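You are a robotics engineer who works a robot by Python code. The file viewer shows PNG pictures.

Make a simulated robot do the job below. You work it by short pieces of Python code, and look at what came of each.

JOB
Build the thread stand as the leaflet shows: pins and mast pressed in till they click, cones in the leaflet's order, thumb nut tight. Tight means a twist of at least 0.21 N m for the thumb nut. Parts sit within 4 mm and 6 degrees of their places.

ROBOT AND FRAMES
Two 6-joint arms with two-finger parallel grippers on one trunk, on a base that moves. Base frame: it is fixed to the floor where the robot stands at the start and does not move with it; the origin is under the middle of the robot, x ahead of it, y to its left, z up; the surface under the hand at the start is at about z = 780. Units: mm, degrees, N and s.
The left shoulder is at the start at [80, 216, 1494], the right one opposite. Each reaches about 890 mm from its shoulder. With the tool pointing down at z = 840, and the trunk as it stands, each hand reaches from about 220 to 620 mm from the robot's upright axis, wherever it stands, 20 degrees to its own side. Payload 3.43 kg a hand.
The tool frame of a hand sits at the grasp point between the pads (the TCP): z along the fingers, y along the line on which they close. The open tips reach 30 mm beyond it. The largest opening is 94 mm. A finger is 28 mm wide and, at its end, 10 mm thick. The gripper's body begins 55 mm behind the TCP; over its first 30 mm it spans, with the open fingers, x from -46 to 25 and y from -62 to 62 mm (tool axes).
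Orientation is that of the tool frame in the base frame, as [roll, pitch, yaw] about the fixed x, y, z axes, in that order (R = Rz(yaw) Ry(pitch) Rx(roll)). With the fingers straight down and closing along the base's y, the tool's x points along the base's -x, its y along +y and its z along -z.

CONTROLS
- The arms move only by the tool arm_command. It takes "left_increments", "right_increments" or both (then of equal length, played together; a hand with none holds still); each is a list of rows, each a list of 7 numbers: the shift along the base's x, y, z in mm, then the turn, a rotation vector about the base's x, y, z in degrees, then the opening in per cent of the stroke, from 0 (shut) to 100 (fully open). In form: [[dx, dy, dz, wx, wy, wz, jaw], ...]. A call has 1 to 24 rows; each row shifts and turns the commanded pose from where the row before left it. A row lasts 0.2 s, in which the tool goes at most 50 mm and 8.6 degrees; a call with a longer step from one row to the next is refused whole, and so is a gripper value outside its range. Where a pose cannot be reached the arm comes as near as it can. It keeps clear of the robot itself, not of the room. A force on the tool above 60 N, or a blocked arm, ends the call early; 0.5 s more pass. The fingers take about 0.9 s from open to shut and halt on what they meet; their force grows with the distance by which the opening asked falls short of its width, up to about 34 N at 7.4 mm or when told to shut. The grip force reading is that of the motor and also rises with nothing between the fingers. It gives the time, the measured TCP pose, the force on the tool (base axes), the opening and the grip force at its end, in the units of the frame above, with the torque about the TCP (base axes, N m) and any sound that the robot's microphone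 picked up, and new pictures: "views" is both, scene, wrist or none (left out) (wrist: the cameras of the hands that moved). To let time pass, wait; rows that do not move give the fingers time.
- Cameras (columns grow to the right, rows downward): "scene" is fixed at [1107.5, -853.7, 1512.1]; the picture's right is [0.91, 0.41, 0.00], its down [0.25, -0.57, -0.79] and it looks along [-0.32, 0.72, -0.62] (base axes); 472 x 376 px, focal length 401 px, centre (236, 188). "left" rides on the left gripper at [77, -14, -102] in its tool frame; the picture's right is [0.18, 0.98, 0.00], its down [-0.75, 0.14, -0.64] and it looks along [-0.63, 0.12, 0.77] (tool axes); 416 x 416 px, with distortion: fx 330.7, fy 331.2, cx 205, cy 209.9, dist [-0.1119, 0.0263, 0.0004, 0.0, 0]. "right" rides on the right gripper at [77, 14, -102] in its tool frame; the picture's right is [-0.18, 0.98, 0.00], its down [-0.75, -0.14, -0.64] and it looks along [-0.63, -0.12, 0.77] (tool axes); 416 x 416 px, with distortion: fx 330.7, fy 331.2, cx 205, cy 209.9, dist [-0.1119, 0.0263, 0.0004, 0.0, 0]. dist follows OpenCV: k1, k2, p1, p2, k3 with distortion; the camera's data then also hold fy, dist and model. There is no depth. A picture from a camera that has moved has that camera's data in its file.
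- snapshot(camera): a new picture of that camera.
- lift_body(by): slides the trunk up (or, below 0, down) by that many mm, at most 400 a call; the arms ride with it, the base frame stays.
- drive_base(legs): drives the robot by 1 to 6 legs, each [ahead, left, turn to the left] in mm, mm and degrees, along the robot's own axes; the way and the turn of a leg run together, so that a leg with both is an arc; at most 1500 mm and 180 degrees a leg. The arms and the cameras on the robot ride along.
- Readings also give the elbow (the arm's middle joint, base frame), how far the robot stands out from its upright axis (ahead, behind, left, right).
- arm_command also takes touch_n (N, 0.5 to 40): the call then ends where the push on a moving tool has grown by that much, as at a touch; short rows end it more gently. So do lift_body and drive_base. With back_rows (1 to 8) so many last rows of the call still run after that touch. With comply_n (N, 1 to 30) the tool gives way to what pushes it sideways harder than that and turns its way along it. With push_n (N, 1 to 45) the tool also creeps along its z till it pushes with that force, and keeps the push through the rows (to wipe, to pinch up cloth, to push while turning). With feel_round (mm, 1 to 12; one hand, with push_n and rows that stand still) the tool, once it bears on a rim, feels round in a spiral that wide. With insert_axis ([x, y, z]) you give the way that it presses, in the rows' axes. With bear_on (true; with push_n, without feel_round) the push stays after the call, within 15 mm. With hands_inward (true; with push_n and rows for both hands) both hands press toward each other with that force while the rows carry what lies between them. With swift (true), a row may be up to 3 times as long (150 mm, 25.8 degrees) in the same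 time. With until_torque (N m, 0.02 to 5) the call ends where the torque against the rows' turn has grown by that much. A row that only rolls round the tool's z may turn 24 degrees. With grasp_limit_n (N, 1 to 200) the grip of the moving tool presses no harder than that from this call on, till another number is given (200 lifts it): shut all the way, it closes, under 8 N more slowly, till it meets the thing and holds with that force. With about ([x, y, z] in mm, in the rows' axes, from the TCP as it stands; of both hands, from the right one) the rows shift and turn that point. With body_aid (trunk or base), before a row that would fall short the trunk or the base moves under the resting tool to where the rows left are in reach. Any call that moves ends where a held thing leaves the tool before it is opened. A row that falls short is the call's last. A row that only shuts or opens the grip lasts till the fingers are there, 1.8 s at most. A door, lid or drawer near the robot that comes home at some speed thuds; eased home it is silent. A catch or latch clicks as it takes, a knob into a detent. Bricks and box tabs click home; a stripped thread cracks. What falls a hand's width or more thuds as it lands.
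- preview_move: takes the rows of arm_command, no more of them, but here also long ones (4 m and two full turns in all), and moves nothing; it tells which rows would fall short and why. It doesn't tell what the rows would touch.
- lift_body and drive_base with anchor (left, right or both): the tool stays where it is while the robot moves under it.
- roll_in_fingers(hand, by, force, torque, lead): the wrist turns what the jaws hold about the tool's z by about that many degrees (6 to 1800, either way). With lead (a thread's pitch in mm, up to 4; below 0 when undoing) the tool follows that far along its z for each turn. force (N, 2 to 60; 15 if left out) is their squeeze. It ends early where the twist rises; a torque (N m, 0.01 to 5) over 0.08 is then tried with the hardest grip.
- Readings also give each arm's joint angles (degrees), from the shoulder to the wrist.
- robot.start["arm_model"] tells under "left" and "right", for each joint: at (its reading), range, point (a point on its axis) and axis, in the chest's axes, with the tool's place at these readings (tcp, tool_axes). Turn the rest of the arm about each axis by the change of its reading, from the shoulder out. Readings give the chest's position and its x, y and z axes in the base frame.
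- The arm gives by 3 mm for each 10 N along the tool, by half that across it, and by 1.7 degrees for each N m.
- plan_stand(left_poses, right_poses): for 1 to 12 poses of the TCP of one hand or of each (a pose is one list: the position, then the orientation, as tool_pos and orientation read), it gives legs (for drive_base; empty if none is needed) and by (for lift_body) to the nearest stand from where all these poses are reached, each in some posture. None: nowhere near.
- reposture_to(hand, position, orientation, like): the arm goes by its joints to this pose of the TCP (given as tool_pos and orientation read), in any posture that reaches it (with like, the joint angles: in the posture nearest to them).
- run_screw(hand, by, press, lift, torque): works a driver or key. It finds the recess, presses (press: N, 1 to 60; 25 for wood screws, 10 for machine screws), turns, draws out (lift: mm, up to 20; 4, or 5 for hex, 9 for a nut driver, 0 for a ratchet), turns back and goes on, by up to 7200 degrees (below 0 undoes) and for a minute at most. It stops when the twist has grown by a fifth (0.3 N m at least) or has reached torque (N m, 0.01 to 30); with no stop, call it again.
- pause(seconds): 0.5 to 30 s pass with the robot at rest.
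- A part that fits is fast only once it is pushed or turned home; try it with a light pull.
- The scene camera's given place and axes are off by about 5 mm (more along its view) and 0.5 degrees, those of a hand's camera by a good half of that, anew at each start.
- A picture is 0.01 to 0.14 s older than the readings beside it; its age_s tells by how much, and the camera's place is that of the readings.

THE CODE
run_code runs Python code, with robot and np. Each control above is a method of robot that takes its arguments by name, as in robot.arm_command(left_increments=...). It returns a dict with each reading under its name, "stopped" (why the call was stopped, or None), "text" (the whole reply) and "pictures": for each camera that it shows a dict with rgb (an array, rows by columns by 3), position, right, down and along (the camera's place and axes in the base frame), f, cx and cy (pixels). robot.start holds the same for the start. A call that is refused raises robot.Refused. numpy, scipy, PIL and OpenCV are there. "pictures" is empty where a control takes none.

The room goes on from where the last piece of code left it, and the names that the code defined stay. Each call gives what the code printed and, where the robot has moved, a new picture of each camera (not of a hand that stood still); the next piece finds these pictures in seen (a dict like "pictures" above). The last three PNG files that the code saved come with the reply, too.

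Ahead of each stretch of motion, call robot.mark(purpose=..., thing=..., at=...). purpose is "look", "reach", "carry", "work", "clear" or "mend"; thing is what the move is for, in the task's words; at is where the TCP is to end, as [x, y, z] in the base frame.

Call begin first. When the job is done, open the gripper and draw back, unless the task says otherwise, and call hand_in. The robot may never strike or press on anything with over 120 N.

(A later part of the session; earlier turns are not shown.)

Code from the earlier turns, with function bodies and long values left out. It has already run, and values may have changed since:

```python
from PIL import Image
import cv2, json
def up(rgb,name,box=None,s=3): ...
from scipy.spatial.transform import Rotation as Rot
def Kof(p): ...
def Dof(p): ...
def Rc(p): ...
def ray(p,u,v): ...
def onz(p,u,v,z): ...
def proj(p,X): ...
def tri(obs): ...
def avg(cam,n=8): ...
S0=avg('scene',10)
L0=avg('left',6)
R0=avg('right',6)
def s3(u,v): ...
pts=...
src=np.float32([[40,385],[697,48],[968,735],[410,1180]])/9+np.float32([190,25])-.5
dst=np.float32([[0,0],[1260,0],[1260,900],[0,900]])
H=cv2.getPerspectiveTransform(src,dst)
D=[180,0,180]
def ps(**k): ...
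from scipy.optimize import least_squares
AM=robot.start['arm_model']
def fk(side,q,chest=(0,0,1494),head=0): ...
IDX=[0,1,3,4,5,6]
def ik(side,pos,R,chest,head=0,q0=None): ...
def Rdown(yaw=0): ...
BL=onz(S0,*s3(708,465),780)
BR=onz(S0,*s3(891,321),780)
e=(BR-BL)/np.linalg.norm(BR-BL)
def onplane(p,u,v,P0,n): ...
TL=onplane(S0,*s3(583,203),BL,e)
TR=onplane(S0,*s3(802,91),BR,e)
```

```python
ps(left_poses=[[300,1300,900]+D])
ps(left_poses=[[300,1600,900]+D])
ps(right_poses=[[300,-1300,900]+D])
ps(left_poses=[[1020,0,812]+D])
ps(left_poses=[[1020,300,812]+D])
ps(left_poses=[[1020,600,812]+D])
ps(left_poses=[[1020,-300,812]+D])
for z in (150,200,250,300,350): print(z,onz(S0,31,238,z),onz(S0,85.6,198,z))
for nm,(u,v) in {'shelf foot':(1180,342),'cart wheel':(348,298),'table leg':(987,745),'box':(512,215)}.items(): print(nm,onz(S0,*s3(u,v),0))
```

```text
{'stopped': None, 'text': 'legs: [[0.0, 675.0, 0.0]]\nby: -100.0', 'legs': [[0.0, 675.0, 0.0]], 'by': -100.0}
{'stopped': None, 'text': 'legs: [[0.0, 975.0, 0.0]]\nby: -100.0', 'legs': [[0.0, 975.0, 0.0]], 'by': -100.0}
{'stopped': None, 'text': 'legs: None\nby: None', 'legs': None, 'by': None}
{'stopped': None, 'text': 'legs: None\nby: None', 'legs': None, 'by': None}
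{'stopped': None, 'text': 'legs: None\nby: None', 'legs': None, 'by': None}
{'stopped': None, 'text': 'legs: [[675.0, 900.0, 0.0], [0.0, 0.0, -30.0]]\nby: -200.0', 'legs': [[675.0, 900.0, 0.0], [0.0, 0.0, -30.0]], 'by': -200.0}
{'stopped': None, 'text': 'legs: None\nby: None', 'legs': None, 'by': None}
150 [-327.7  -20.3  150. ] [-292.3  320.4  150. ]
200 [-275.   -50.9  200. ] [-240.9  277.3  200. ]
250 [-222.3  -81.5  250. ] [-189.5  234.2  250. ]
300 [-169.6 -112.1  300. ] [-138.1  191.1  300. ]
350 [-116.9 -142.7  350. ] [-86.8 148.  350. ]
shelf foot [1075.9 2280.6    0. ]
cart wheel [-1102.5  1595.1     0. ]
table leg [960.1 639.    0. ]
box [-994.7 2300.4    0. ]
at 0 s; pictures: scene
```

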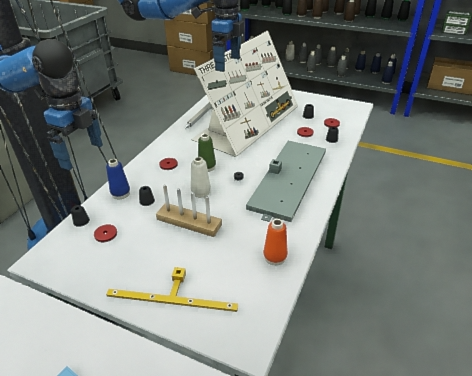

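```python
# closed-form arm model + capsule clearance
L1=364.4; L2=319.7
def arm_pts(sh,W):
    d=W-sh; t=np.hypot(d[0],d[1]); h=np.array([d[0]/t,d[1]/t,0]); Dd=np.linalg.norm(d)
    if Dd>L1+L2-.5 or Dd<270: return None
    a=np.arctan2(t,-d[2])-np.arccos((L1**2+Dd**2-L2**2)/(2*L1*Dd))
    E=sh+L1*(h*np.sin(a)+np.array([0,0,-np.cos(a)]))
    f=W-E; el=np.arctan2(f[2],f@h); ax=el+np.radians(6.65)
    fa=h*np.cos(ax)+np.array([0,0,np.sin(ax)])
    return E,W-fa*216,fa,Dd,np.degrees(a),h
LF=dict(BL=np.array([650,145,780.]),TL=np.array([497,175,1042.]),BR=np.array([731,558,780.]))
def d_leaf(X):
    o=LF['BL'];a=LF['BR']-o;b=LF['TL']-o;X=np.atleast_2d(X)-o
    s=np.clip(X@a/(a@a),0,1);t=np.clip(X@b/(b@b),0,1)
    return np.linalg.norm(X-s[:,None]*a-t[:,None]*b,axis=1)
def seg(a,b,n=12): return a+np.linspace(0,1,n)[:,None]*(b-a)
def evalpose(sh,tcp,tilt=0):
    h=np.array([tcp[0]-sh[0],tcp[1]-sh[1],0.]);h/=np.linalg.norm(h)
    z=h*np.sin(np.radians(tilt))+np.array([0,0,-np.cos(np.radians(tilt))])
    W=np.array(tcp)-205*z; r=arm_pts(sh,W)
    if r is None: return -999
    E,P4,fa,Dd,a,h=r
    if Dd>676: return -500
    if np.degrees(np.arccos(fa@z))>114: return -400
    return min(d_leaf(seg(sh,E)).min()-50,d_leaf(seg(E,P4,5)).min()-48,d_leaf(seg(P4,W)).min()-42)
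items={'d1':[(816,362,812),(816,362,860)],'d2':[(888,484,812),(888,484,860)],'h1':[(912,357,820),(912,357,860)],'h2':[(790,492,820),(790,492,860)],
 'p3':[(870,130,835),(870,130,935)],'p4':[(870,215,835),(870,215,935)]}
for sx in (300,350,400):
  for sy in (50,100,150,200,300,400,500):
    out=[];allz=[]
    for k,v in items.items():
        c=[min(evalpose(np.array([sx,sy,z],float),t) for t in v) for z in range(1100,1510,10)]
        i=int(np.argmax(c)); out.append('%s %4d@%d'%(k,c[i],1100+10*i)); allz.append(c)
    m=np.min(allz,0)
    print(sx,sy,' | '.join(out),' ALL',int(m.max()),1100+10*int(m.argmax()))
```

```text
300 50 d1   15@1320 | d2 -999@1100 | h1 -999@1100 | h2  -30@1170 | p3   88@1390 | p4   63@1360  ALL -999 1100
300 100 d1   19@1360 | d2 -999@1100 | h1  -18@1150 | h2  -11@1270 | p3   74@1400 | p4   56@1380  ALL -999 1100
300 150 d1   26@1390 | d2 -500@1100 | h1   12@1220 | h2   12@1340 | p3   62@1400 | p4   52@1390  ALL -500 1100
300 200 d1   36@1420 | d2  -14@1190 | h1   21@1260 | h2   15@1380 | p3   53@1390 | p4   54@1400  ALL -400 1100
300 300 d1   31@1440 | d2    6@1290 | h1   26@1300 | h2   23@1440 | p3   47@1360 | p4   47@1390  ALL -46 1290
300 400 d1   34@1450 | d2    4@1330 | h1   19@1300 | h2   31@1480 | p3   30@1280 | p4   36@1350  ALL -46 1280
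300 500 d1   26@1430 | d2   15@1350 | h1    8@1270 | h2   31@1490 | p3 -500@1100 | p4   16@1260  ALL -500 1100
350 50 d1   45@1390 | d2 -999@1100 | h1   43@1240 | h2   11@1280 | p3  111@1460 | p4   85@1430  ALL -999 1100
350 100 d1   58@1430 | d2  -16@1150 | h1   53@1290 | h2   24@1350 | p3  100@1470 | p4   81@1450  ALL -400 1100
350 150 d1   54@1450 | d2   24@1250 | h1   60@1330 | h2   35@1400 | p3   89@1470 | p4   79@1460  ALL -400 1100
350 200 d1   54@1470 | d2   37@1310 | h1   64@1360 | h2   41@1440 | p3   79@1460 | p4   83@1470  ALL -400 1100
350 300 d1   59@1500 | d2   41@1380 | h1   60@1390 | h2   49@1500 | p3   68@1430 | p4   75@1460  ALL -46 1340
350 400 d1   52@1500 | d2   41@1410 | h1   52@1390 | h2   26@1500 | p3   55@1370 | p4   65@1430  ALL -44 1330
350 500 d1   43@1480 | d2   41@1420 | h1   46@1370 | h2   16@1500 | p3   35@1260 | p4   44@1360  ALL -400 1100
400 50 d1   71@1440 | d2   28@1190 | h1   95@1340 | h2   43@1350 | p3  123@1500 | p4  113@1490  ALL -400 1100
400 100 d1   84@1480 | d2   56@1280 | h1   97@1380 | h2   58@1410 | p3  103@1500 | p4  102@1500  ALL -400 1100
400 150 d1   81@1500 | d2   65@1340 | h1   95@1410 | h2   60@1450 | p3   91@1500 | p4   91@1500  ALL -400 1100
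400 200 d1   63@1500 | d2   62@1380 | h1   92@1430 | h2   66@1490 | p3   91@1500 | p4   85@1500  ALL -45 1380
400 300 d1   41@1500 | d2   68@1440 | h1   95@1460 | h2   36@1500 | p3   95@1490 | p4   86@1500  ALL -12 1440
400 400 d1   34@1500 | d2   71@1470 | h1   88@1460 | h2   10@1500 | p3   81@1440 | p4   82@1480  ALL -34 1440
400 500 d1   40@1500 | d2   70@1480 | h1   78@1440 | h2    0@1500 | p3   67@1350 | p4   70@1430  ALL -46 1330
at 0 s; pictures: none, as the robot has not moved
```

```python
from scipy.interpolate import PchipInterpolator, CubicSpline
LOG=[]; ST={}; VIEWS=[]
def RofE(e): return Rot.from_euler('xyz',e,degrees=True).as_matrix()
def note(r,tag=''):
    if 'right_tool_pos' in r:
        ST.update({k:v for k,v in r.items() if k not in('pictures','text')}); LOG.append((tag,dict(ST)))
    return r
note(robot.start,'start')
def cur(side='right'): return np.array(ST[side+'_tool_pos'],float),RofE(ST[side+'_orientation'])
def show(r,side='right'):
    extra=[l for l in r['text'].split('\n') if not l.startswith(('left_','right_','chest','stands','trunk','robot x','clock'))]
    print('t',r.get('clock'),'pos',r[side+'_tool_pos'],'ori',r[side+'_orientation'],'F',r[side+'_contact_force'],'T',r[side+'_torque'],'w',r[side+'_gripper_width'],'g',r[side+'_finger_force'],'\n   q',r[side+'_joint angles'],'chest',r['chest position'],'stop',r['stopped'],extra)
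def rows_from(Ps,Rs,Js):
    return [list(map(float,np.r_[Ps[i+1]-Ps[i],np.degrees(Rot.from_matrix(Rs[i+1]@Rs[i].T).as_rotvec()),np.clip(Js[i+1],0,100)])) for i in range(len(Ps)-1)]
def retime(Pd,Rd,Jd,vmax=45,wmax=8,acc=16,n=None,vend=0):
    # dense path -> rows with ease in and out
    dp=np.linalg.norm(np.diff(Pd,axis=0),axis=1); dw=np.degrees((Rd[1:]*Rd[:-1].inv()).magnitude())
    ds=np.maximum(dp,dw*vmax/wmax)+1e-9; s=np.r_[0,np.cumsum(ds)]; Lt=s[-1]
    for N in ([n] if n else range(1,60)):
        k=np.arange(N); v=np.minimum(vmax,np.minimum(acc*(k+.8),acc*(N-k-.4)+vend))
        if v.sum()>=Lt: break
    v=v*Lt/v.sum(); sk=np.r_[0,np.cumsum(v)]; sk[-1]=Lt
    from scipy.spatial.transform import Slerp
    Ps=np.c_[[np.interp(sk,s,Pd[:,i]) for i in range(3)]].T; Rs=Slerp(s,Rd)(np.clip(sk,0,Lt)).as_matrix(); Js=np.interp(sk,s,Jd)
    return Ps,Rs,Js
def path(p0,R0_,j0,wps,rad=30,**k):
    # wps: (pos,R or None,jaw or None[,corner radius]); corners rounded
    from scipy.spatial.transform import Slerp
    P=[np.array(p0,float)];Rr=[R0_];J=[j0];rr=[0]
    for w in wps:
        P.append(np.array(w[0],float));Rr.append(Rr[-1] if w[1] is None else w[1]);J.append(J[-1] if w[2] is None else w[2]);rr.append(w[3] if len(w)>3 else rad)
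    P=np.array(P);m=len(P);Ls=np.maximum(np.linalg.norm(np.diff(P,axis=0),axis=1),1e-3);u=np.r_[0,np.cumsum(Ls)]
    uu=np.unique(np.r_[np.linspace(0,u[-1],400),u]);Pd=np.c_[[np.interp(uu,u,P[:,i]) for i in range(3)]].T
    for i in range(1,m-1):
        r_=min(rr[i],Ls[i-1]*(.98 if i==1 else .5),Ls[i]*(.98 if i==m-2 else .5))
        if r_<=0: continue
        a=P[i]+(P[i-1]-P[i])/Ls[i-1]*r_;b=P[i]+(P[i+1]-P[i])/Ls[i]*r_;sel=np.abs(uu-u[i])<r_;t=((uu[sel]-u[i]+r_)/(2*r_))[:,None]
        Pd[sel]=(1-t)**2*a+2*t*(1-t)*P[i]+t**2*b
    Rd=Slerp(u,Rot.from_matrix(Rr))(np.clip(uu,0,u[-1]));Jd=np.interp(uu,u,J)
    return retime(Pd,Rd,Jd,**k)
def tool_pts(p,R,w=94):
    pts=[[x,s*(w/2+t),30] for x in(-12,12) for s in(-1,1) for t in(0,10)]+[[x,s*(w/2+24),-10] for x in(-14,14) for s in(-1,1)]+[[x,y,z] for x in(-46,0,25) for y in(-62,0,62) for z in(-55,-85)]+[[x,y,z] for x in(60,100) for y in(-35,35) for z in(-80,-125)]
    return p+np.array(pts,float)@R.T
def arm_clear(side,q,chest,head):
    P,Rt=fk(side,q,chest,head)
    a=min(d_leaf(seg(P[1],P[3])).min()-50,d_leaf(seg(P[3],P[4],5)).min()-48,d_leaf(seg(P[4],P[5])).min()-42,d_leaf(seg(P[5],P[7]-85*Rt[:,2])).min()-42)
    return a,d_leaf(tool_pts(P[7],Rt)).min()
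print('cabinet',onz(S0,*s3(0,665),0),onz(S0,*s3(110,595),0))
qs=np.array([ST['left_joint angles'],[6,30,0,88,0,-84,2],[45,22,0,94,0,-82,0],[75,5,0,105,0,-103,0]],float)
qd=PchipInterpolator([0,.2,.6,1],qs)(np.linspace(0,1,200))
F=[fk('left',q) for q in qd]; Pd=np.array([f[0][-1] for f in F]);Rd=Rot.from_matrix([f[1] for f in F])
Ps,Rs,Js=retime(Pd,Rd,np.full(200,100.),vmax=48)
print(len(Ps)-1,Ps[-1]); print(np.array([arm_clear('left',q,(0,0,1494),0) for q in qd[::10]]).T)
parkrows=rows_from(Ps,Rs,Js)
print(robot.preview_move(left_increments=parkrows[:24])['text'])
```

```text
cabinet [-742.4   97.1    0. ] [-711.9  331.1    0. ]
24 [ 184.5  606.5 1006.8]
[[120.6 139.6 149.9 153.1 156.8 161.2 163.3 147.8 130.9 117.8 113.9 121.9
  138.8 160.9 187.1 215.8 245.5 275.3 303.8 330.2]
 [ 70.2 109.9 115.5 120.  123.2 121.2 115.6 110.4  87.7  59.6  61.5  41.8
   53.7  87.3 125.6 160.  194.3 228.8 262.5 293.8]]
every row is in reach
at 0 s; pictures: scene
```

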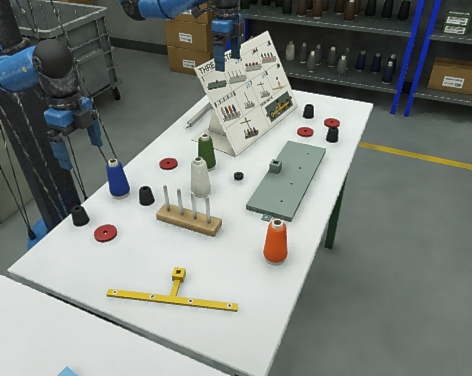

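```python
print(proj(S0,[[153,-153,315],[-153,-153,315],[-153,153,315],[153,153,315]])*5)
n1=np.array([1,1,0])/2**.5; n2=np.array([1,-1,0])/2**.5
for nm,pp,n in (('front-right a',[(0,530),(310,1090)],n1),('front-right b',[(75,460),(335,1070)],n1),('rear-right a',[(0,830),(145,1150)],n2),('rear-right b',[(0,640),(148,1150)],n2),('rear-left',[(428,990),(345,690),(365,840)],n1),('front-left?',[(580,790),(470,560),(260,0),(540,810),(497,740)],n2)):
    print(nm,[onplane(S0,u/5,v/5,np.zeros(3),n) for u,v in pp])
print('edge',onz(S0,*s3(23,809),780),onz(S0,*s3(400,480),780))
for y in (560,600,640,680): ps(left_poses=[[980,y,812]+D])
```

```text
[[ 421.1 1333.1]
 [ 125.8 1215.6]
 [ 383.9  997.3]
 [ 656.8 1088.1]]
front-right a [array([ 377.3, -377.3, 1143.7]), array([ 218.5, -218.5,  648.1])]
front-right b [array([ 230.2, -230.2, 1084. ]), array([ 134.1, -134.1,  565. ])]
rear-right a [array([-130.9, -130.9,  693.4]), array([-129.5, -129.5,  378.1])]
rear-right b [array([-97.2, -97.2, 837. ]), array([-128. , -128. ,  377.4])]
rear-left [array([-466.2,  466.2,  -19.3]), array([-525.6,  525.6,  349. ]), array([-333.8,  333.8,  324.6])]
front-left? [array([146.8, 146.8, 632.9]), array([118.9, 118.9, 839.5]), array([  90. ,   90. , 1214.1]), array([123.7, 123.7, 622. ]), array([110.6, 110.6, 690.8])]
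edge [ 364.8 -505.2  780. ] [363.8  -6.  780. ]
{'stopped': None, 'text': 'legs: None\nby: None', 'legs': None, 'by': None}
{'stopped': None, 'text': 'legs: [[675.0, 900.0, 0.0], [0.0, 0.0, -30.0]]\nby: -200.0', 'legs': [[675.0, 900.0, 0.0], [0.0, 0.0, -30.0]], 'by': -200.0}
{'stopped': None, 'text': 'legs: [[675.0, 900.0, 0.0], [0.0, 0.0, -30.0]]\nby: -200.0', 'legs': [[675.0, 900.0, 0.0], [0.0, 0.0, -30.0]], 'by': -200.0}
{'stopped': None, 'text': 'legs: [[675.0, 900.0, 0.0], [0.0, 0.0, -15.0]]\nby: -200.0', 'legs': [[675.0, 900.0, 0.0], [0.0, 0.0, -15.0]], 'by': -200.0}
at 0 s; pictures: scene
```

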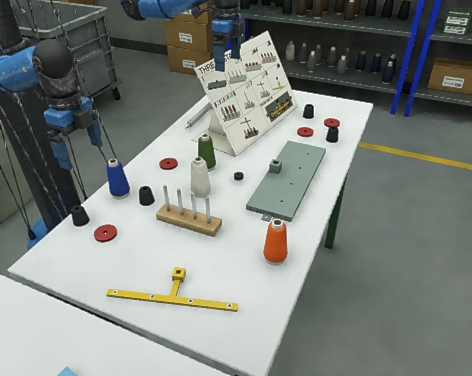

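```python
qs=np.array([ST['left_joint angles'],[6,31,0,89,0,-86,2],[45,26,0,93,0,-82,0],[72,8,0,104,0,-100,0]],float)
qd=PchipInterpolator([0,.2,.6,1],qs)(np.linspace(0,1,200))
F=[fk('left',q) for q in qd]; Pd=np.array([f[0][-1] for f in F]);Rd=Rot.from_matrix([f[1] for f in F])
Ps,Rs,Js=retime(Pd,Rd,np.full(200,100.),vmax=48)
print(len(Ps)-1,Ps[-1],np.min([arm_clear('left',q,(0,0,1494),0) for q in qd[::4]],0))
parkrows=rows_from(Ps,Rs,Js)
assert len(parkrows)<=24
robot.mark(purpose='clear',thing='left hand, away from the leaflet',at=[float(x) for x in Ps[-1]])
r=note(robot.arm_command(left_increments=parkrows),'park'); show(r,'left')
def arcleg(x,y,h):
    x0,y0,h0=ST['robot x, y, heading']; x0,y0=ST['chest position'][:2]
    c,s=np.cos(np.radians(h0)),np.sin(np.radians(h0)); d=np.array([[c,s],[-s,c]])@[x-x0,y-y0]; th=np.radians(h-h0)
    M=np.eye(2) if abs(th)<1e-4 else np.array([[np.sin(th),-(1-np.cos(th))],[1-np.cos(th),np.sin(th)]])/th
    a=np.linalg.solve(M,d); return [float(a[0]),float(a[1]),float(h-h0)]
if r['stopped'] is None:
    leg=arcleg(150,80,38); print(leg)
    robot.mark(purpose='reach',thing='pins',at=[673,124,1014])
    r=note(robot.drive_base(legs=[leg]),'driveA'); show(r); print(r['robot x, y, heading'])
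```

```text
24 [ 215.1  632.3 1024.6] [120.6  70.2]
t 5.3 pos [216.9, 632.6, 1023.9] ori [179.9, 11.9, -108.0] F [0.1, -0.2, 0.0] T [0.02, 0.0, 0.0] w 94.1 g 0.1 
   q [71.9, 8.1, 0.0, 103.8, -0.1, -100.1, 0.1] chest [0.3, -0.3, 1493.7] stop None ["left joints allow a turn about the tool's z of: [170.0, -170.0]"]
[170.79287352808961, 27.844096008168552, 38.1]
t 7.7 pos [672.5, 131.0, 1013.8] ori [-179.9, 0.0, -141.4] F [-0.8, -0.5, -0.3] T [0.05, 0.0, -0.01] w 94.2 g 0.0 
   q [11.0, 3.2, 0.0, 108.7, 0.0, -111.9, -10.9] chest [151.2, 79.4, 1495.0] stop None []
[150.5, 80.2, 38.7]
at 8 s; pictures: scene, right, left
```

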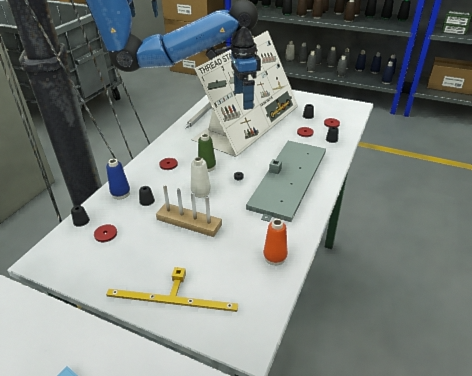

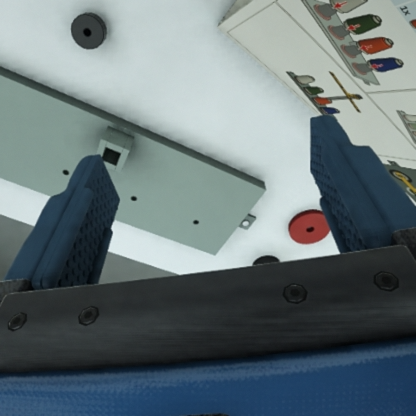

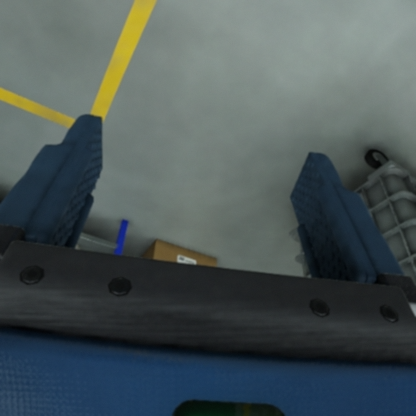

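```python
def grab(name,n=4,scene=False):
    p=avg('right',n); p['st']=dict(ST); V[name]=p
    if scene: V['s_'+name]=avg('scene',n)
    return p
V={'s0':S0,'l0':L0,'r0':R0}; R0['st']=LOG[0][1]
p=grab('a1',scene=True)
up(p['rgb'],'a.png',(0,0,416,290),s=3.5)
up(p['rgb'],'b.png',(266,0,416,200),s=6)
def mount(p):
    st=p['st'];Rt=RofE(st['right_orientation']);t=np.array(st['right_tool_pos'])
    P,Rf=fk('right',st['right_joint angles'],st['chest position'],st['robot x, y, heading'][2])
    print('cam in tool',Rt.T@(p['position']-t),'fk-tool',P[-1]-t,'axes',np.round(Rt.T@Rc(p),4).T.tolist())
mount(R0);mount(p)
print(seen['right']['position'],p['position'],robot.snapshot(camera='right')['pictures']['right']['position'])
```

```text
cam in tool [ 76.6  16.2 -99.9] fk-tool [-0.5  0.5 -0.1] axes [[-0.1838, 0.983, -0.0001], [-0.7529, -0.1408, -0.6428], [-0.6319, -0.118, 0.7659]]
cam in tool [  77.2   15.2 -101.1] fk-tool [-0.5 -0.1  0.9] axes [[-0.1827, 0.9832, -0.0013], [-0.7535, -0.1409, -0.6422], [-0.6315, -0.1164, 0.7666]]
[ 602.6   94.9 1114.9] [ 602.6   94.9 1114.9] [ 602.6   94.9 1114.9]
at 8 s; pictures: a.png, b.png
```

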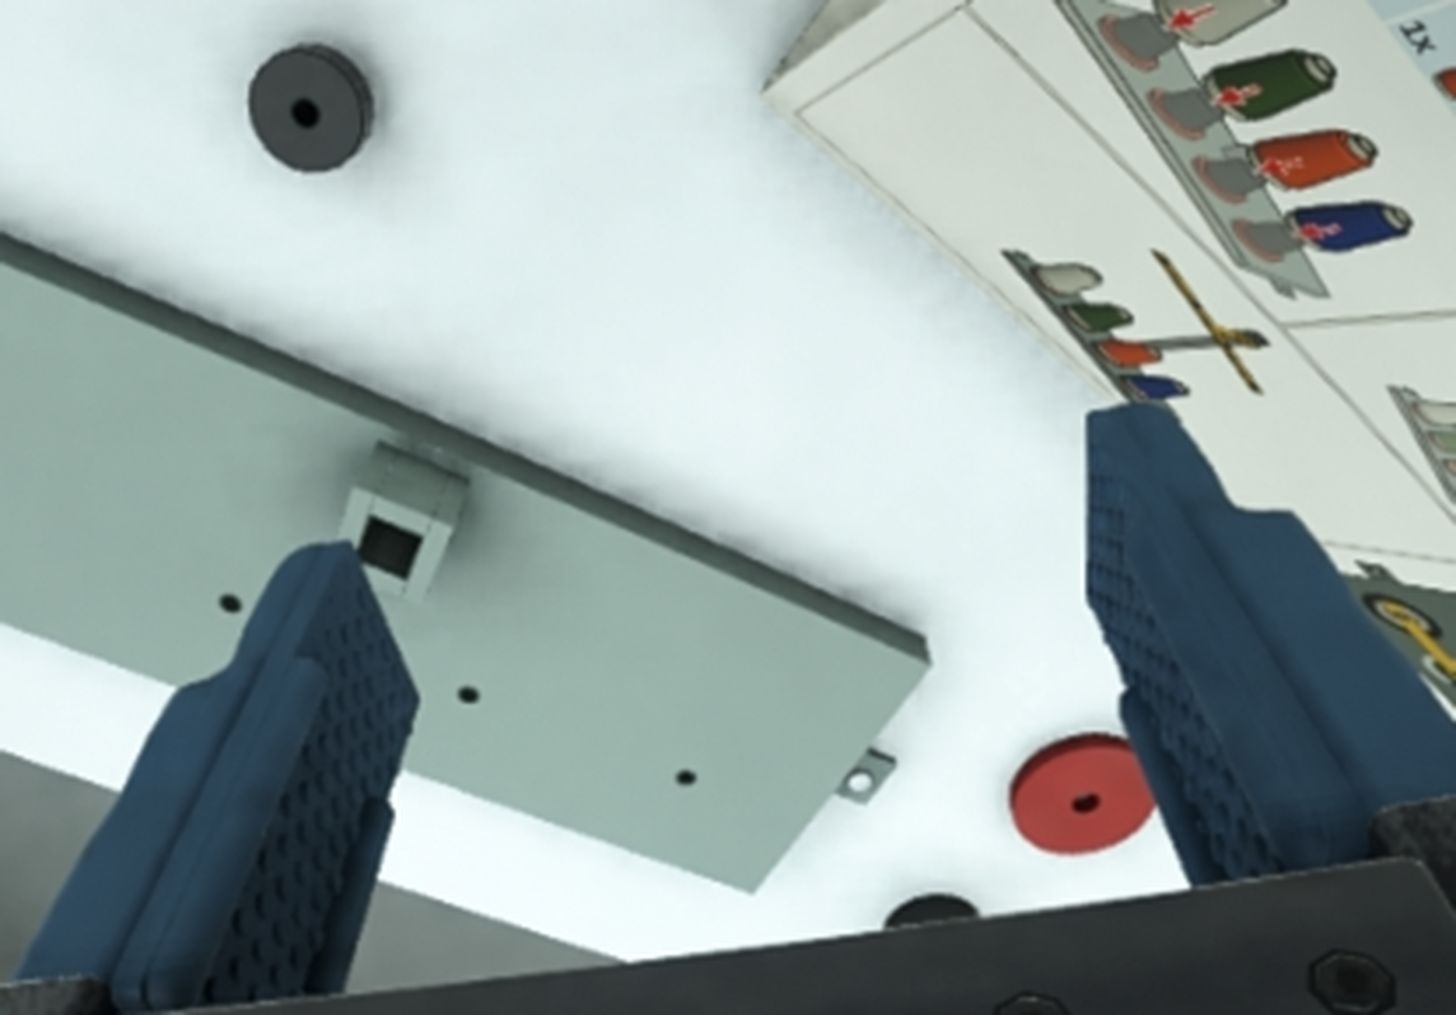

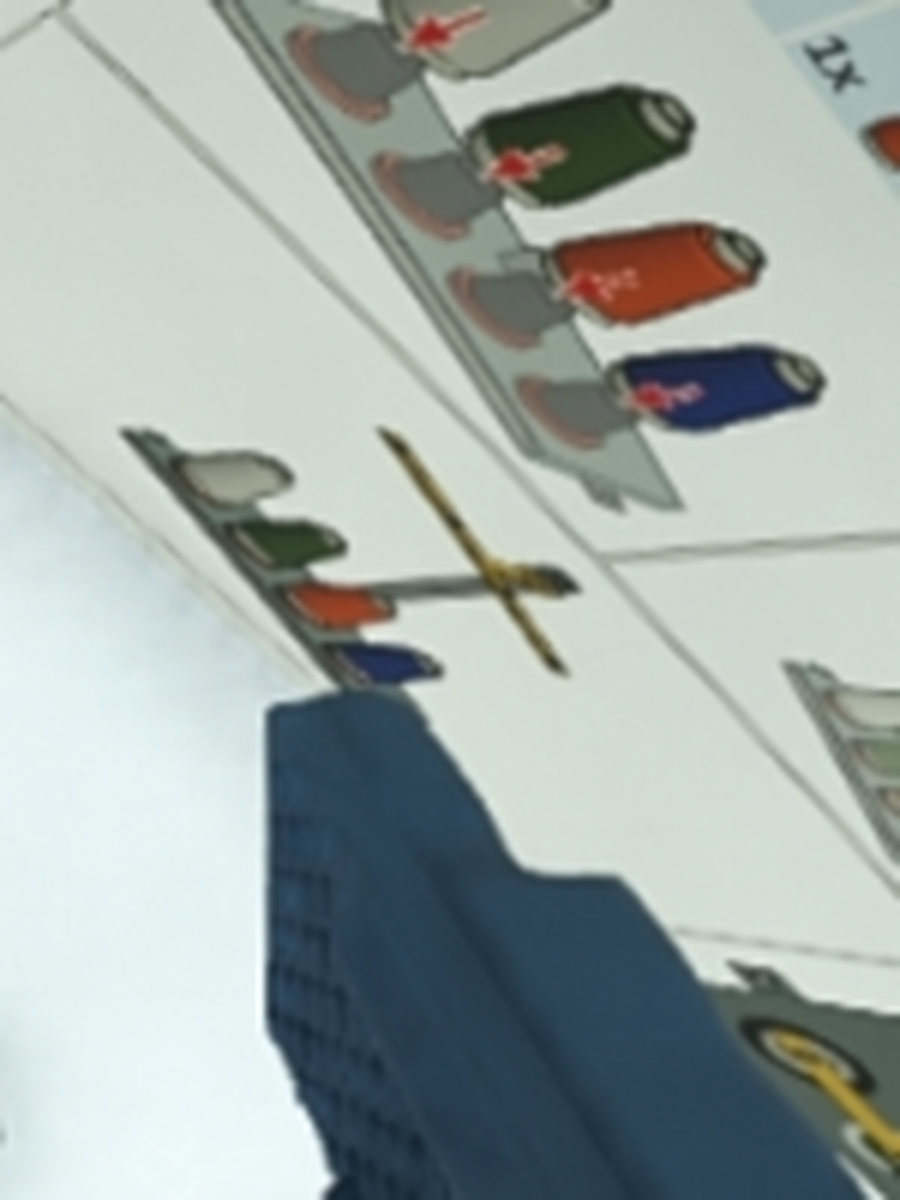

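```python
def blob(p,u,v,r=5,dark=True,ch=None):
    g=p['rgb'].astype(float); g=g.mean(2) if ch is None else g[...,ch]
    for it in range(4):
        yy,xx=np.mgrid[:g.shape[0],:g.shape[1]]; d=np.hypot(xx-u,yy-v)
        bg=np.median(g[(d>r-.7)&(d<r+.9)]); w=(bg-g) if dark else (g-bg); m=d<=r
        w=np.clip(w-0.2*w[m].max(),0,0.6*w[m].max())*m
        u,v=(w*xx).sum()/w.sum(),(w*yy).sum()/w.sum()
    return u,v
OBS=[]  # view, point, u, v, sigma
def ob(view,pt,u,v,s=1,r=None,sig=None,o=(0,0),dark=True):
    u,v=(u+.5)/s-.5+o[0],(v+.5)/s-.5+o[1]
    if r: u,v=blob(V[view],u,v,r,dark)
    OBS[:]=[x for x in OBS if x[:2]!=(view,pt)]; OBS.append((view,pt,u,v,sig or (.3 if r else .7)))
for pt,u,v,r_ in [('h1',845,603,3),('h2',874,551,3),('h3',900,504,3),('h4',923,461,3),('sock',827,486,None),('nut',716,523,None),('dL1',915,393,None),('dL2',995,366,None),('dR1',316,697,None),('dR2',505,489,None),('kL1',999,387,None),('kL2',928,317,None),('kR1',233,623,None),('kR2',436,566,None),
  ('blue',339,484,None),('green',614,407,None),('white',595,478,None),('orange',832,667,None),('p1',495,556,None),('bc1',976,446,None),('bc2',865,424,None),('leafBL',708,465,None),('hub',535,815,None)]: ob('s0',pt,u,v,3,r_)
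for pt,u,v,r_ in [('dR1',526,325,None),('kR1',482,45,None),('blue',1112,103,None),('kR2',1009,348,None),('p1',962,707,None)]: ob('r0',pt,u,v,3,r_)
for pt,u,v,r_ in [('green',100,60,None),('nut',187,308,5),('sock',314,550,None),('h3',410,627,5),('h4',571,648,5),('dL1',866,601,None),('kL1',811,772,None),('kL2',1127,639,None),('bc1',652,716,None),('bc2',700,529,None)]: ob('l0',pt,u,v,3,r_)
for pt,u,v,r_ in [('nut',305,113,7),('sock',390,548,None),('h2',230,603,5),('h3',468,694,5),('h4',686,777,5),('dL1',1085,802,None),('bc1',753,893,None),('bc2',930,662,None),('leafBL',765,91,None)]: ob('a1',pt,u,v,3.5,r_)
MT0=np.array([77,14,-102.]); MR0=np.array([[-0.1832,0.9831,0],[-0.7532,-0.1404,-0.6425],[-0.6317,-0.1177,0.7663]]).T
u_,_,vt=np.linalg.svd(MR0);MR0=u_@vt
def toolpose(p):
    st=p['st'];Rt=RofE(st['right_orientation']);t=np.array(st['right_tool_pos'])
    return t,Rt
CAL={'s':np.zeros(6),'l':np.zeros(6),'r':np.zeros(6)};PT={};DV={};PRI=[]
def camof(name,cal=None,dv=None):
    p=V[name] if isinstance(name,str) else name; cal=cal or CAL
    k='s' if p['f']>400 else ('l' if p is L0 else 'r'); c=cal[k]; q=dict(p)
    if k=='r':
        t,Rt=toolpose(p); d=(dv if dv is not None else DV.get(name,np.zeros(6)) if isinstance(name,str) else np.zeros(6))
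        Rt=Rot.from_rotvec(np.radians(d[3:])).as_matrix()@Rt; t=t+d[:3]
        pos=t+Rt@(MT0+c[:3]); R=Rt@Rot.from_rotvec(np.radians(c[3:])).as_matrix()@MR0
    else:
        pos=np.array(p['position'])+c[:3]; u_,_,vt=np.linalg.svd(Rc(p)); R=Rot.from_rotvec(np.radians(c[3:])).as_matrix()@u_@vt
    q['position']=pos;q['right'],q['down'],q['along']=R.T; return q
def fproj(q,X):
    c=(np.atleast_2d(X)-q['position'])@Rc(q);x=c[:,:2]/c[:,2:];k=Dof(q);r2=(x**2).sum(1,keepdims=True)
    xd=x*(1+k[0]*r2+k[1]*r2**2)+np.c_[2*k[2]*x[:,0]*x[:,1],k[2]*(r2[:,0]+2*x[:,1]**2)]
    return xd*[q['f'],q.get('fy',q['f'])]+[q['cx'],q['cy']]
ZG={'dL2':786,'dR2':786,'white':895,'orange':895,'hub':800,'h1':796}
def BA(verbose=True):
    names=sorted({o[1] for o in OBS}); views=sorted({o[0] for o in OBS}); rv=[v for v in views if V[v]['f']<400 and v!='l0']
    X0=[]
    for n in names:
        o=[(camof(v),u,w) for v,pt,u,w,s in OBS if pt==n]
        X0.append(PT[n] if n in PT else tri(o)[0] if len(o)>1 else onz(*o[0],ZG.get(n,800)))
    x0=np.r_[CAL['s'],CAL['l'],CAL['r'],np.ravel([DV.get(v,np.zeros(6)) for v in rv]),np.ravel(X0)]
    by={v:(np.array([names.index(o[1]) for o in OBS if o[0]==v]),np.array([o[2:] for o in OBS if o[0]==v])) for v in views}
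    def un(x):
        return {'s':x[:6],'l':x[6:12],'r':x[12:18]},dict(zip(rv,x[18:18+6*len(rv)].reshape(-1,6))),x[18+6*len(rv):].reshape(-1,3)
    def f(x):
        cal,dv,X=un(x);res=[]
        for v in views:
            i,o=by[v];res.append(((fproj(camof(v,cal,dv.get(v)),X[i])-o[:,:2])/o[:,2:]).ravel())
        res+=[cal['s']/[6,6,6,.5,.5,.5],cal['l']/[3,3,3,.35,.35,.35],cal['r']/[2.5,2.5,2.5,.35,.35,.35]]+[d/[.6,.6,.6,.07,.07,.07] for d in dv.values()]
        Pp=dict(zip(names,X))
        res.append(np.array([(Pp[n][2]-ZG.get(n,800))/30 for n in names if sum(o[1]==n for o in OBS)<2]))
        for g in PRI: res.append(np.atleast_1d(g(Pp)))
        return np.concatenate(res)
    s=least_squares(f,x0,loss='soft_l1',f_scale=2);cal,dv,X=un(s.x);CAL.update(cal);DV.update(dv);PT.update(zip(names,X))
    sd=np.sqrt(np.diag(np.linalg.pinv(s.jac.T@s.jac)));SD=dict(zip(names,un(sd)[2]))
    if verbose:
        print({k:np.round(c,2).tolist() for k,c in CAL.items()},'sd r',np.round(sd[12:18],2).tolist())
        for v in views:
            i,o=by[v];e=fproj(camof(v),X[i])-o[:,:2];print(v,'rms %.2f'%np.sqrt((e**2).mean()),[(names[j],np.round(k,1).tolist()) for j,k in zip(i,e) if np.abs(k).max()>1.3],np.round(DV[v],2).tolist() if v in DV else '')
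        for n in names: print(n,PT[n],SD[n],end=' | ')
        print()
def same(*n,s=.2): return lambda P:np.array([P[a][2]-P[n[0]][2] for a in n[1:]])/s
PRI[:]=[same('h1','h2','h3','h4','bc1','bc2'),same('dL1','dL2','dR1','dR2'),same('kL1','kL2','kR1','kR2'),same('blue','green','white','orange'),
  lambda P:np.r_[P['h1']+P['h3']-2*P['h2'],P['h2']+P['h4']-2*P['h3']]/.2, lambda P:(P['leafBL'][2]-781)/3]
BA()
```

```text
{'s': [0.39, -2.29, 0.66, -0.47, 0.24, 0.55], 'l': [-0.54, 1.66, 1.06, 0.21, -0.12, -0.06], 'r': [0.18, 0.02, 1.59, -0.18, 0.1, 0.23]} sd r [2.03, 1.94, 1.97, 0.25, 0.27, 0.23]
a1 rms 0.13 [] [-0.05, -0.06, -0.05, -0.0, 0.01, -0.01]
l0 rms 0.19 [] 
r0 rms 0.09 [] [0.06, 0.02, -0.03, 0.0, -0.0, -0.0]
s0 rms 0.28 [] 
bc1 [906.1 270.2 794.1] [3.3 3.  2.3] | bc2 [776.7 267.4 794.1] [2.6 2.8 2.3] | blue [ 422.1 -176.4  890.2] [2.4 2.  2.6] | dL1 [809.8 366.5 784.4] [3.  3.3 2.8] | dL2 [879.  469.1 784.4] [4.3 7.1 2.8] | dR1 [ 490.4 -328.5  784.3] [2.7 2.3 2.8] | dR2 [472.4   1.6 784.4] [4.1 4.4 2.8] | green [588.3  43.1 890.2] [2.  2.4 2.6] | h1 [865.3 -38.4 794.1] [2.8 2.6 2.3] | h2 [864.5  46.9 794.1] [2.8 2.6 2.3] | h3 [863.8 132.1 794.1] [2.8 2.6 2.3] | h4 [863.  217.4 794.1] [2.9 2.7 2.3] | hub [ 737.1 -373.9  800. ] [16.  20.6 30. ] | kL1 [906.5 361.  820.5] [3.6 3.4 2.6] | kL2 [783.3 491.8 820.5] [3.2 4.  2.6] | kR1 [ 397.  -314.9  820.5] [2.4 2.1 2.6] | kR2 [ 511.2 -172.9  820.5] [2.6 2.1 2.6] | leafBL [648.7 131.9 782.1] [2.2 2.4 2.5] | nut [705.3  27.5 792.8] [2.4 2.4 2.9] | orange [ 913.8 -221.6  890.2] [3.3 4.  2.6] | p1 [ 604.3 -202.7  883.6] [2.8 2.2 2.6] | sock [798.6  89.4 824.9] [2.8 2.4 2.8] | white [630.5 -74.5 890.2] [3.4 4.1 2.6] |
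at 8 s; pictures: none, as the robot has not moved
```

```python
Sc=camof('s0')
BL=PT['leafBL'].copy();BR=onz(Sc,*s3(891,321),BL[2]);e=(BR-BL)/np.linalg.norm(BR-BL)
TL=onplane(Sc,*s3(583,203),BL,e);TR=onplane(Sc,*s3(802,91),BR,e);print(BL,BR,TL,TR,'foot',onz(Sc,*s3(573,418),780))
LF.update(BL=BL,BR=BR,TL=TL)
for n,(u,v) in {'p1':(803,457),'p2':(901,485),'p3':(999,513),'p4':(1101,539)}.items():
    ob('s0',n,u,v,7,o=(50,120)); print(n,onz(Sc,*OBS[-1][2:4],883.6)); ZG[n]=883.6
for u,v in ((828,632),(922,660),(1016,688),(1113,719)): print(onz(Sc,(u+.5)/7-.5+50,(v+.5)/7-.5+120,799))
def jaw(mm): return mm/94.2*100
JAW=[100.]
def check(Ps,Rs,q0=None,chest=None,head=None,quiet=False):
    q=np.array(ST['right_joint angles'] if q0 is None else q0);chest=ST['chest position'] if chest is None else chest;head=ST['robot x, y, heading'][2] if head is None else head;out=[]
    for p,R in zip(Ps,Rs):
        q,e=ik('right',p,R,chest,head,q);P,_=fk('right',q,chest,head);out.append(np.r_[e,arm_clear('right',q,chest,head),P[3][2],q[[0,1,3,4,5,6]]])
    out=np.array(out)
    if not quiet: print('rows',len(Ps)-1,'ikerr %.1f'%out[:,0].max(),'leaf arm/tool',out[:,1:3].min(0),'elbow z',round(out[:,3].min()),'qmin',out[:,4:].min(0),'qmax',out[:,4:].max(0))
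    return out
def plan(wps,**k):
    p,R=cur(); Ps,Rs,Js=path(p,R,JAW[0],wps,**k); o=check(Ps,Rs); return rows_from(Ps,Rs,Js),o
def cmd(rows,tag='',**k):
    r=note(robot.arm_command(right_increments=rows,**k),tag);JAW[0]=rows[-1][6];show(r);return r
def go(wps,tag='',purpose=None,thing=None,minleaf=25,ck={},**k):
    rows,o=plan(wps,**k)
    assert len(rows)<=24 and o[:,1:3].min()>minleaf,'too long or too near the leaflet'
    t=robot.preview_move(right_increments=rows)['text']
    assert t.startswith('every row is in reach'),t
    if purpose: robot.mark(purpose=purpose,thing=thing,at=[float(x) for x in wps[-1][0]])
    return cmd(rows,tag,**ck)
```

```text
[648.7 131.9 782.1] [725.5 535.2 782.1] [ 498.7  160.5 1041.8] [ 579.1  563.1 1048. ] foot [463.6 160.9 780. ]
p1 [ 603.2 -203.2  883.6]
p2 [ 644.2 -202.7  883.6]
p3 [ 684.2 -202.2  883.6]
p4 [ 724.  -200.1  883.6]
[ 603.1 -203.8  799. ]
[ 644.  -202.8  799. ]
[ 684.1 -201.9  799. ]
[ 724.9 -201.9  799. ]
at 8 s; pictures: none, as the robot has not moved
```

```python
p4=onz(Sc,*[o for o in OBS if o[:2]==('s0','p4')][0][2:4],883.6)
r=go([([p4[0],p4[1],1010],Rdown(4),jaw(36))],'over p4','reach','pin')
p=grab('a2',scene=True); up(p['rgb'],'a.png',(0,0,416,290),s=3.5)
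```

```text
rows 10 ikerr 0.0 leaf arm/tool [108.3  78.5] elbow z 1133 qmin [  11.     0.2   99.8   -0.1 -112.   -27.2] qmax [  61.9    9.6  111.7   -0.  -109.5  -10.9]
t 10.4 pos [722.8, -200.7, 1009.9] ori [179.8, 0.1, -176.0] F [0.5, -0.1, 0.8] T [0.04, 0.02, 0.03] w 40.0 g 0.1 
   q [62.3, 9.5, 0.0, 100.2, 0.2, -109.7, -27.6] chest [150.9, 80.6, 1495.2] stop None ["right joints allow a turn about the tool's z of: [200.0, -140.0]"]
at 10 s; pictures: scene, right, a.png
```

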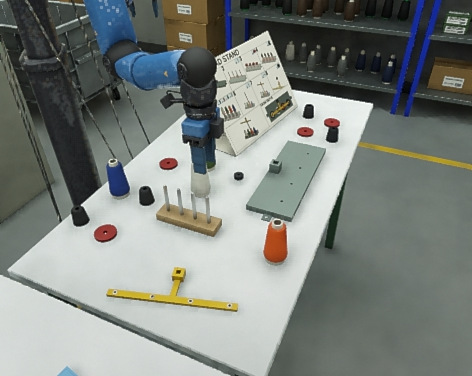

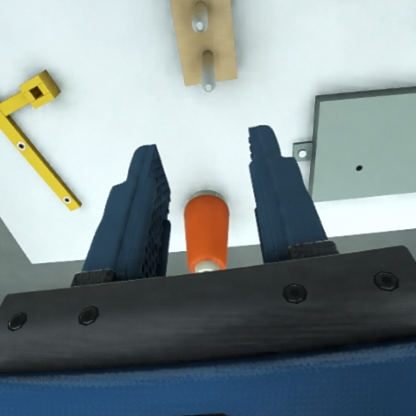

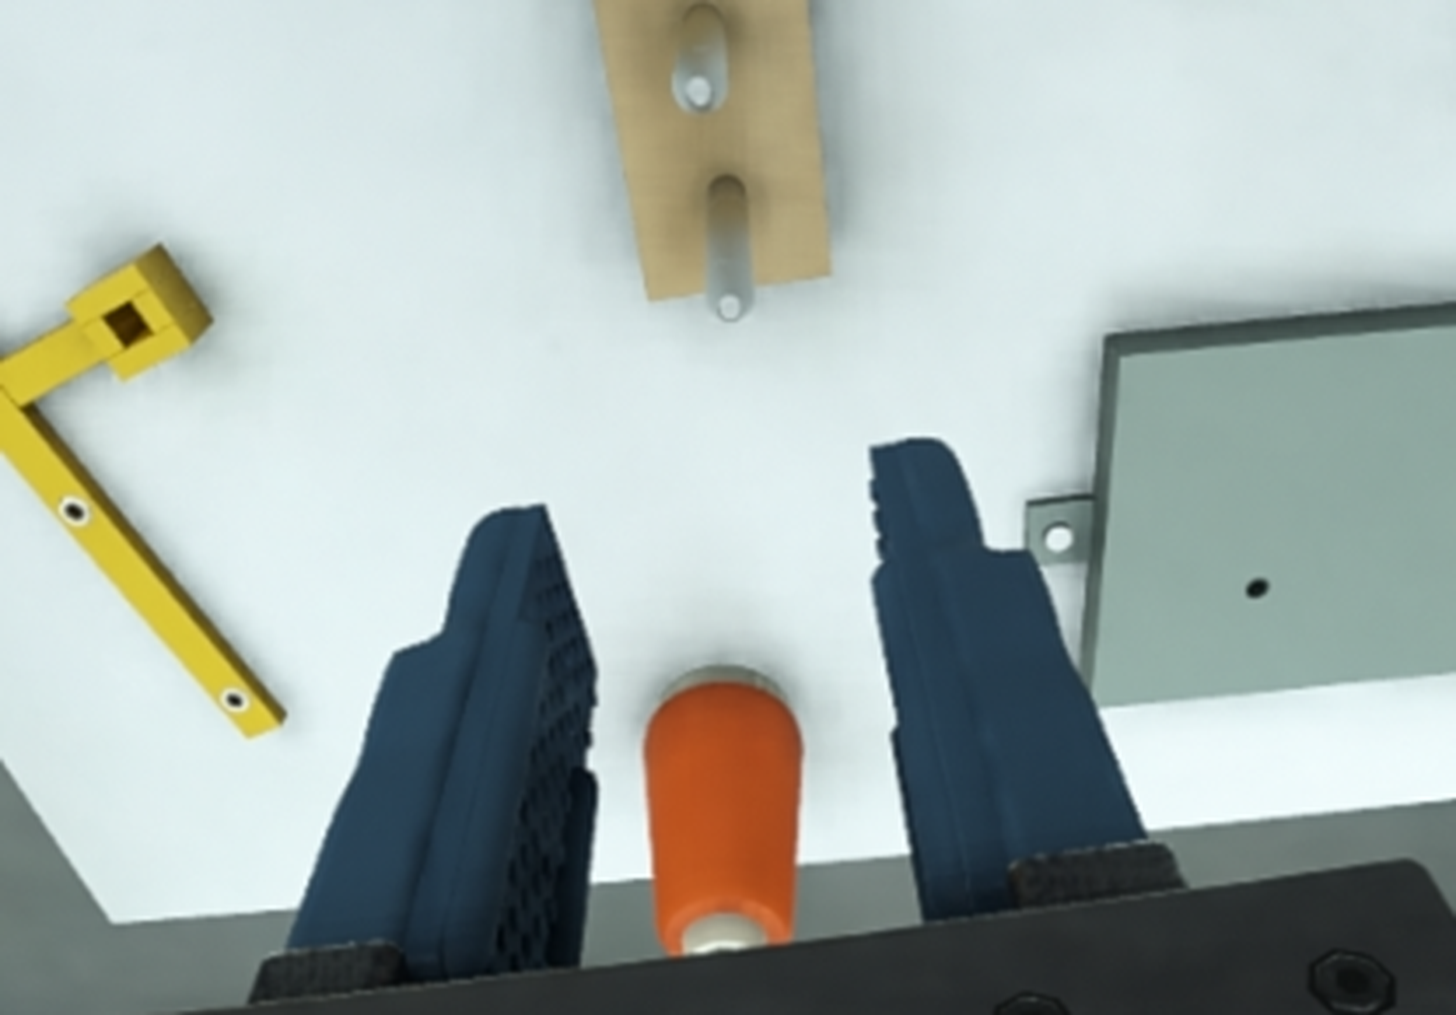

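```python
for pt,u,v,r_ in [('p4',729,306,None),('p3',699,90,None),('h1',1256,588,5),('hub',127,324,None),('e4',234,700,None),('e3',74,511,None),('bc3',1119,355,None),('rk1',649,301,None),('rk2',831,274,None)]: ob('a2',pt,u,v,3.5,r_)
for pt,u,v,r_ in [('e4',688,916,None),('e3',571,903,None),('e2',457,889,None),('e1',345,876,None),('bc3',740,619,None)]: ob('s0',pt,u,v,3,r_)
ob('r0','e2',407,790,3); ob('s0','rk1',1147,783,7,o=(50,120),sig=1); ob('s0','rk2',1203,695,7,o=(50,120),sig=1)
ZG['e1']=788; PRI.append(same('e1','e2','e3','e4')); PRI.append(same('p1','p2','p3','p4')); PRI.append(same('h1','bc3'))
BA()
robot.mark(purpose='reach',thing='pin',at=[723,-201,925])
r=note(robot.lift_body(by=-85),'trunk');show(r)
p=grab('a3',scene=True); up(p['rgb'],'a.png',(0,0,416,290),s=3.5)
```

```text
{'s': [2.4, 0.05, 1.78, -0.56, 0.25, 0.68], 'l': [-0.38, 1.55, 0.72, 0.14, -0.1, -0.0], 'r': [-0.12, -0.21, 1.52, -0.14, 0.21, 0.19]} sd r [1.83, 1.84, 1.91, 0.2, 0.23, 0.19]
a1 rms 0.13 [] [-0.08, 0.03, -0.07, 0.0, 0.01, -0.0]
a2 rms 0.11 [] [-0.01, -0.31, 0.07, -0.02, 0.0, -0.01]
l0 rms 0.19 [] 
r0 rms 0.11 [] [0.09, 0.21, -0.09, 0.01, -0.0, 0.0]
s0 rms 0.36 [('bc3', [-0.9, -1.8])] 
bc1 [905.6 269.8 794.1] [3.1 2.7 2.1] | bc2 [776.4 266.9 794. ] [2.5 2.4 2.1] | bc3 [781.  -92.3 794. ] [2.4 1.9 2.1] | blue [ 421.9 -176.5  890.1] [2.1 1.8 2.5] | dL1 [809.3 365.9 784.1] [2.9 3.  2.6] | dL2 [878.  468.2 784.1] [4.1 7.  2.6] | dR1 [ 490.2 -328.6  784.1] [2.4 1.9 2.6] | dR2 [472.2   1.4 784.1] [4.  4.3 2.6] | e1 [ 631.6 -469.6  784.3] [3.3 2.7 2.3] | e2 [ 713.6 -445.7  784.3] [3.  2.5 2.3] | e3 [ 795.  -420.5  784.3] [2.6 2.4 2.3] | e4 [ 876.6 -396.2  784.3] [2.8 2.5 2.3] | green [588.5  42.7 890.1] [1.9 1.9 2.5] | h1 [865.5 -38.5 794.1] [2.5 2.  2.1] | h2 [864.5  46.7 794.1] [2.5 2.  2.1] |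 h3 [863.5 131.9 794.1] [2.6 2.2 2.1] | h4 [862.6 217.  794.1] [2.7 2.3 2.1] | hub [ 735.6 -370.   795.4] [2.4 2.2 2.6] | kL1 [905.8 360.5 820.2] [3.4 3.2 2.4] | kL2 [782.6 490.9 820.2] [3.  3.7 2.4] | kR1 [ 396.9 -315.1  820.2] [2.1 1.8 2.4] | kR2 [ 510.9 -173.   820.2] [2.4 1.9 2.4] | leafBL [648.6 131.5 782.2] [2.  1.9 2.4] | nut [705.4  27.2 792.9] [2.2 1.8 2.8] | orange [ 914.1 -220.6  890.1] [3.  3.7 2.5] | p1 [ 603.9 -202.7  883.2] [2.6 2.  2.2] | p2 [ 644.2 -201.9  883.2] [3.1 3.2 2.2] | p3 [ 683.7 -199.9  883.2] [2.  1.7 2.2] | p4 [ 723.8 -199.   883.2] [2.1 1.8 2.2] | rk1 [ 750.1 -222.9  795.6] [2.4 1.9 3.5] | rk2 [ 748.4 -173.1  796. ] [2.4 1.9 3.7] | sock [798.5  89.2 825. ] [2.6 2.  2.7] | white [630.6 -74.3 890.1] [3.3 3.9 2.5] | 
t 12.0 pos [722.0, -199.8, 924.7] ori [179.7, 0.1, -176.0] F [-0.1, 0.2, 0.3] T [-0.02, 0.0, 0.02] w 36.4 g 0.0 
   q [62.3, 9.5, 0.0, 100.2, 0.2, -109.8, -27.6] chest [151.7, 81.6, 1407.5] stop None []
at 12 s; pictures: scene, right, left, a.png
```

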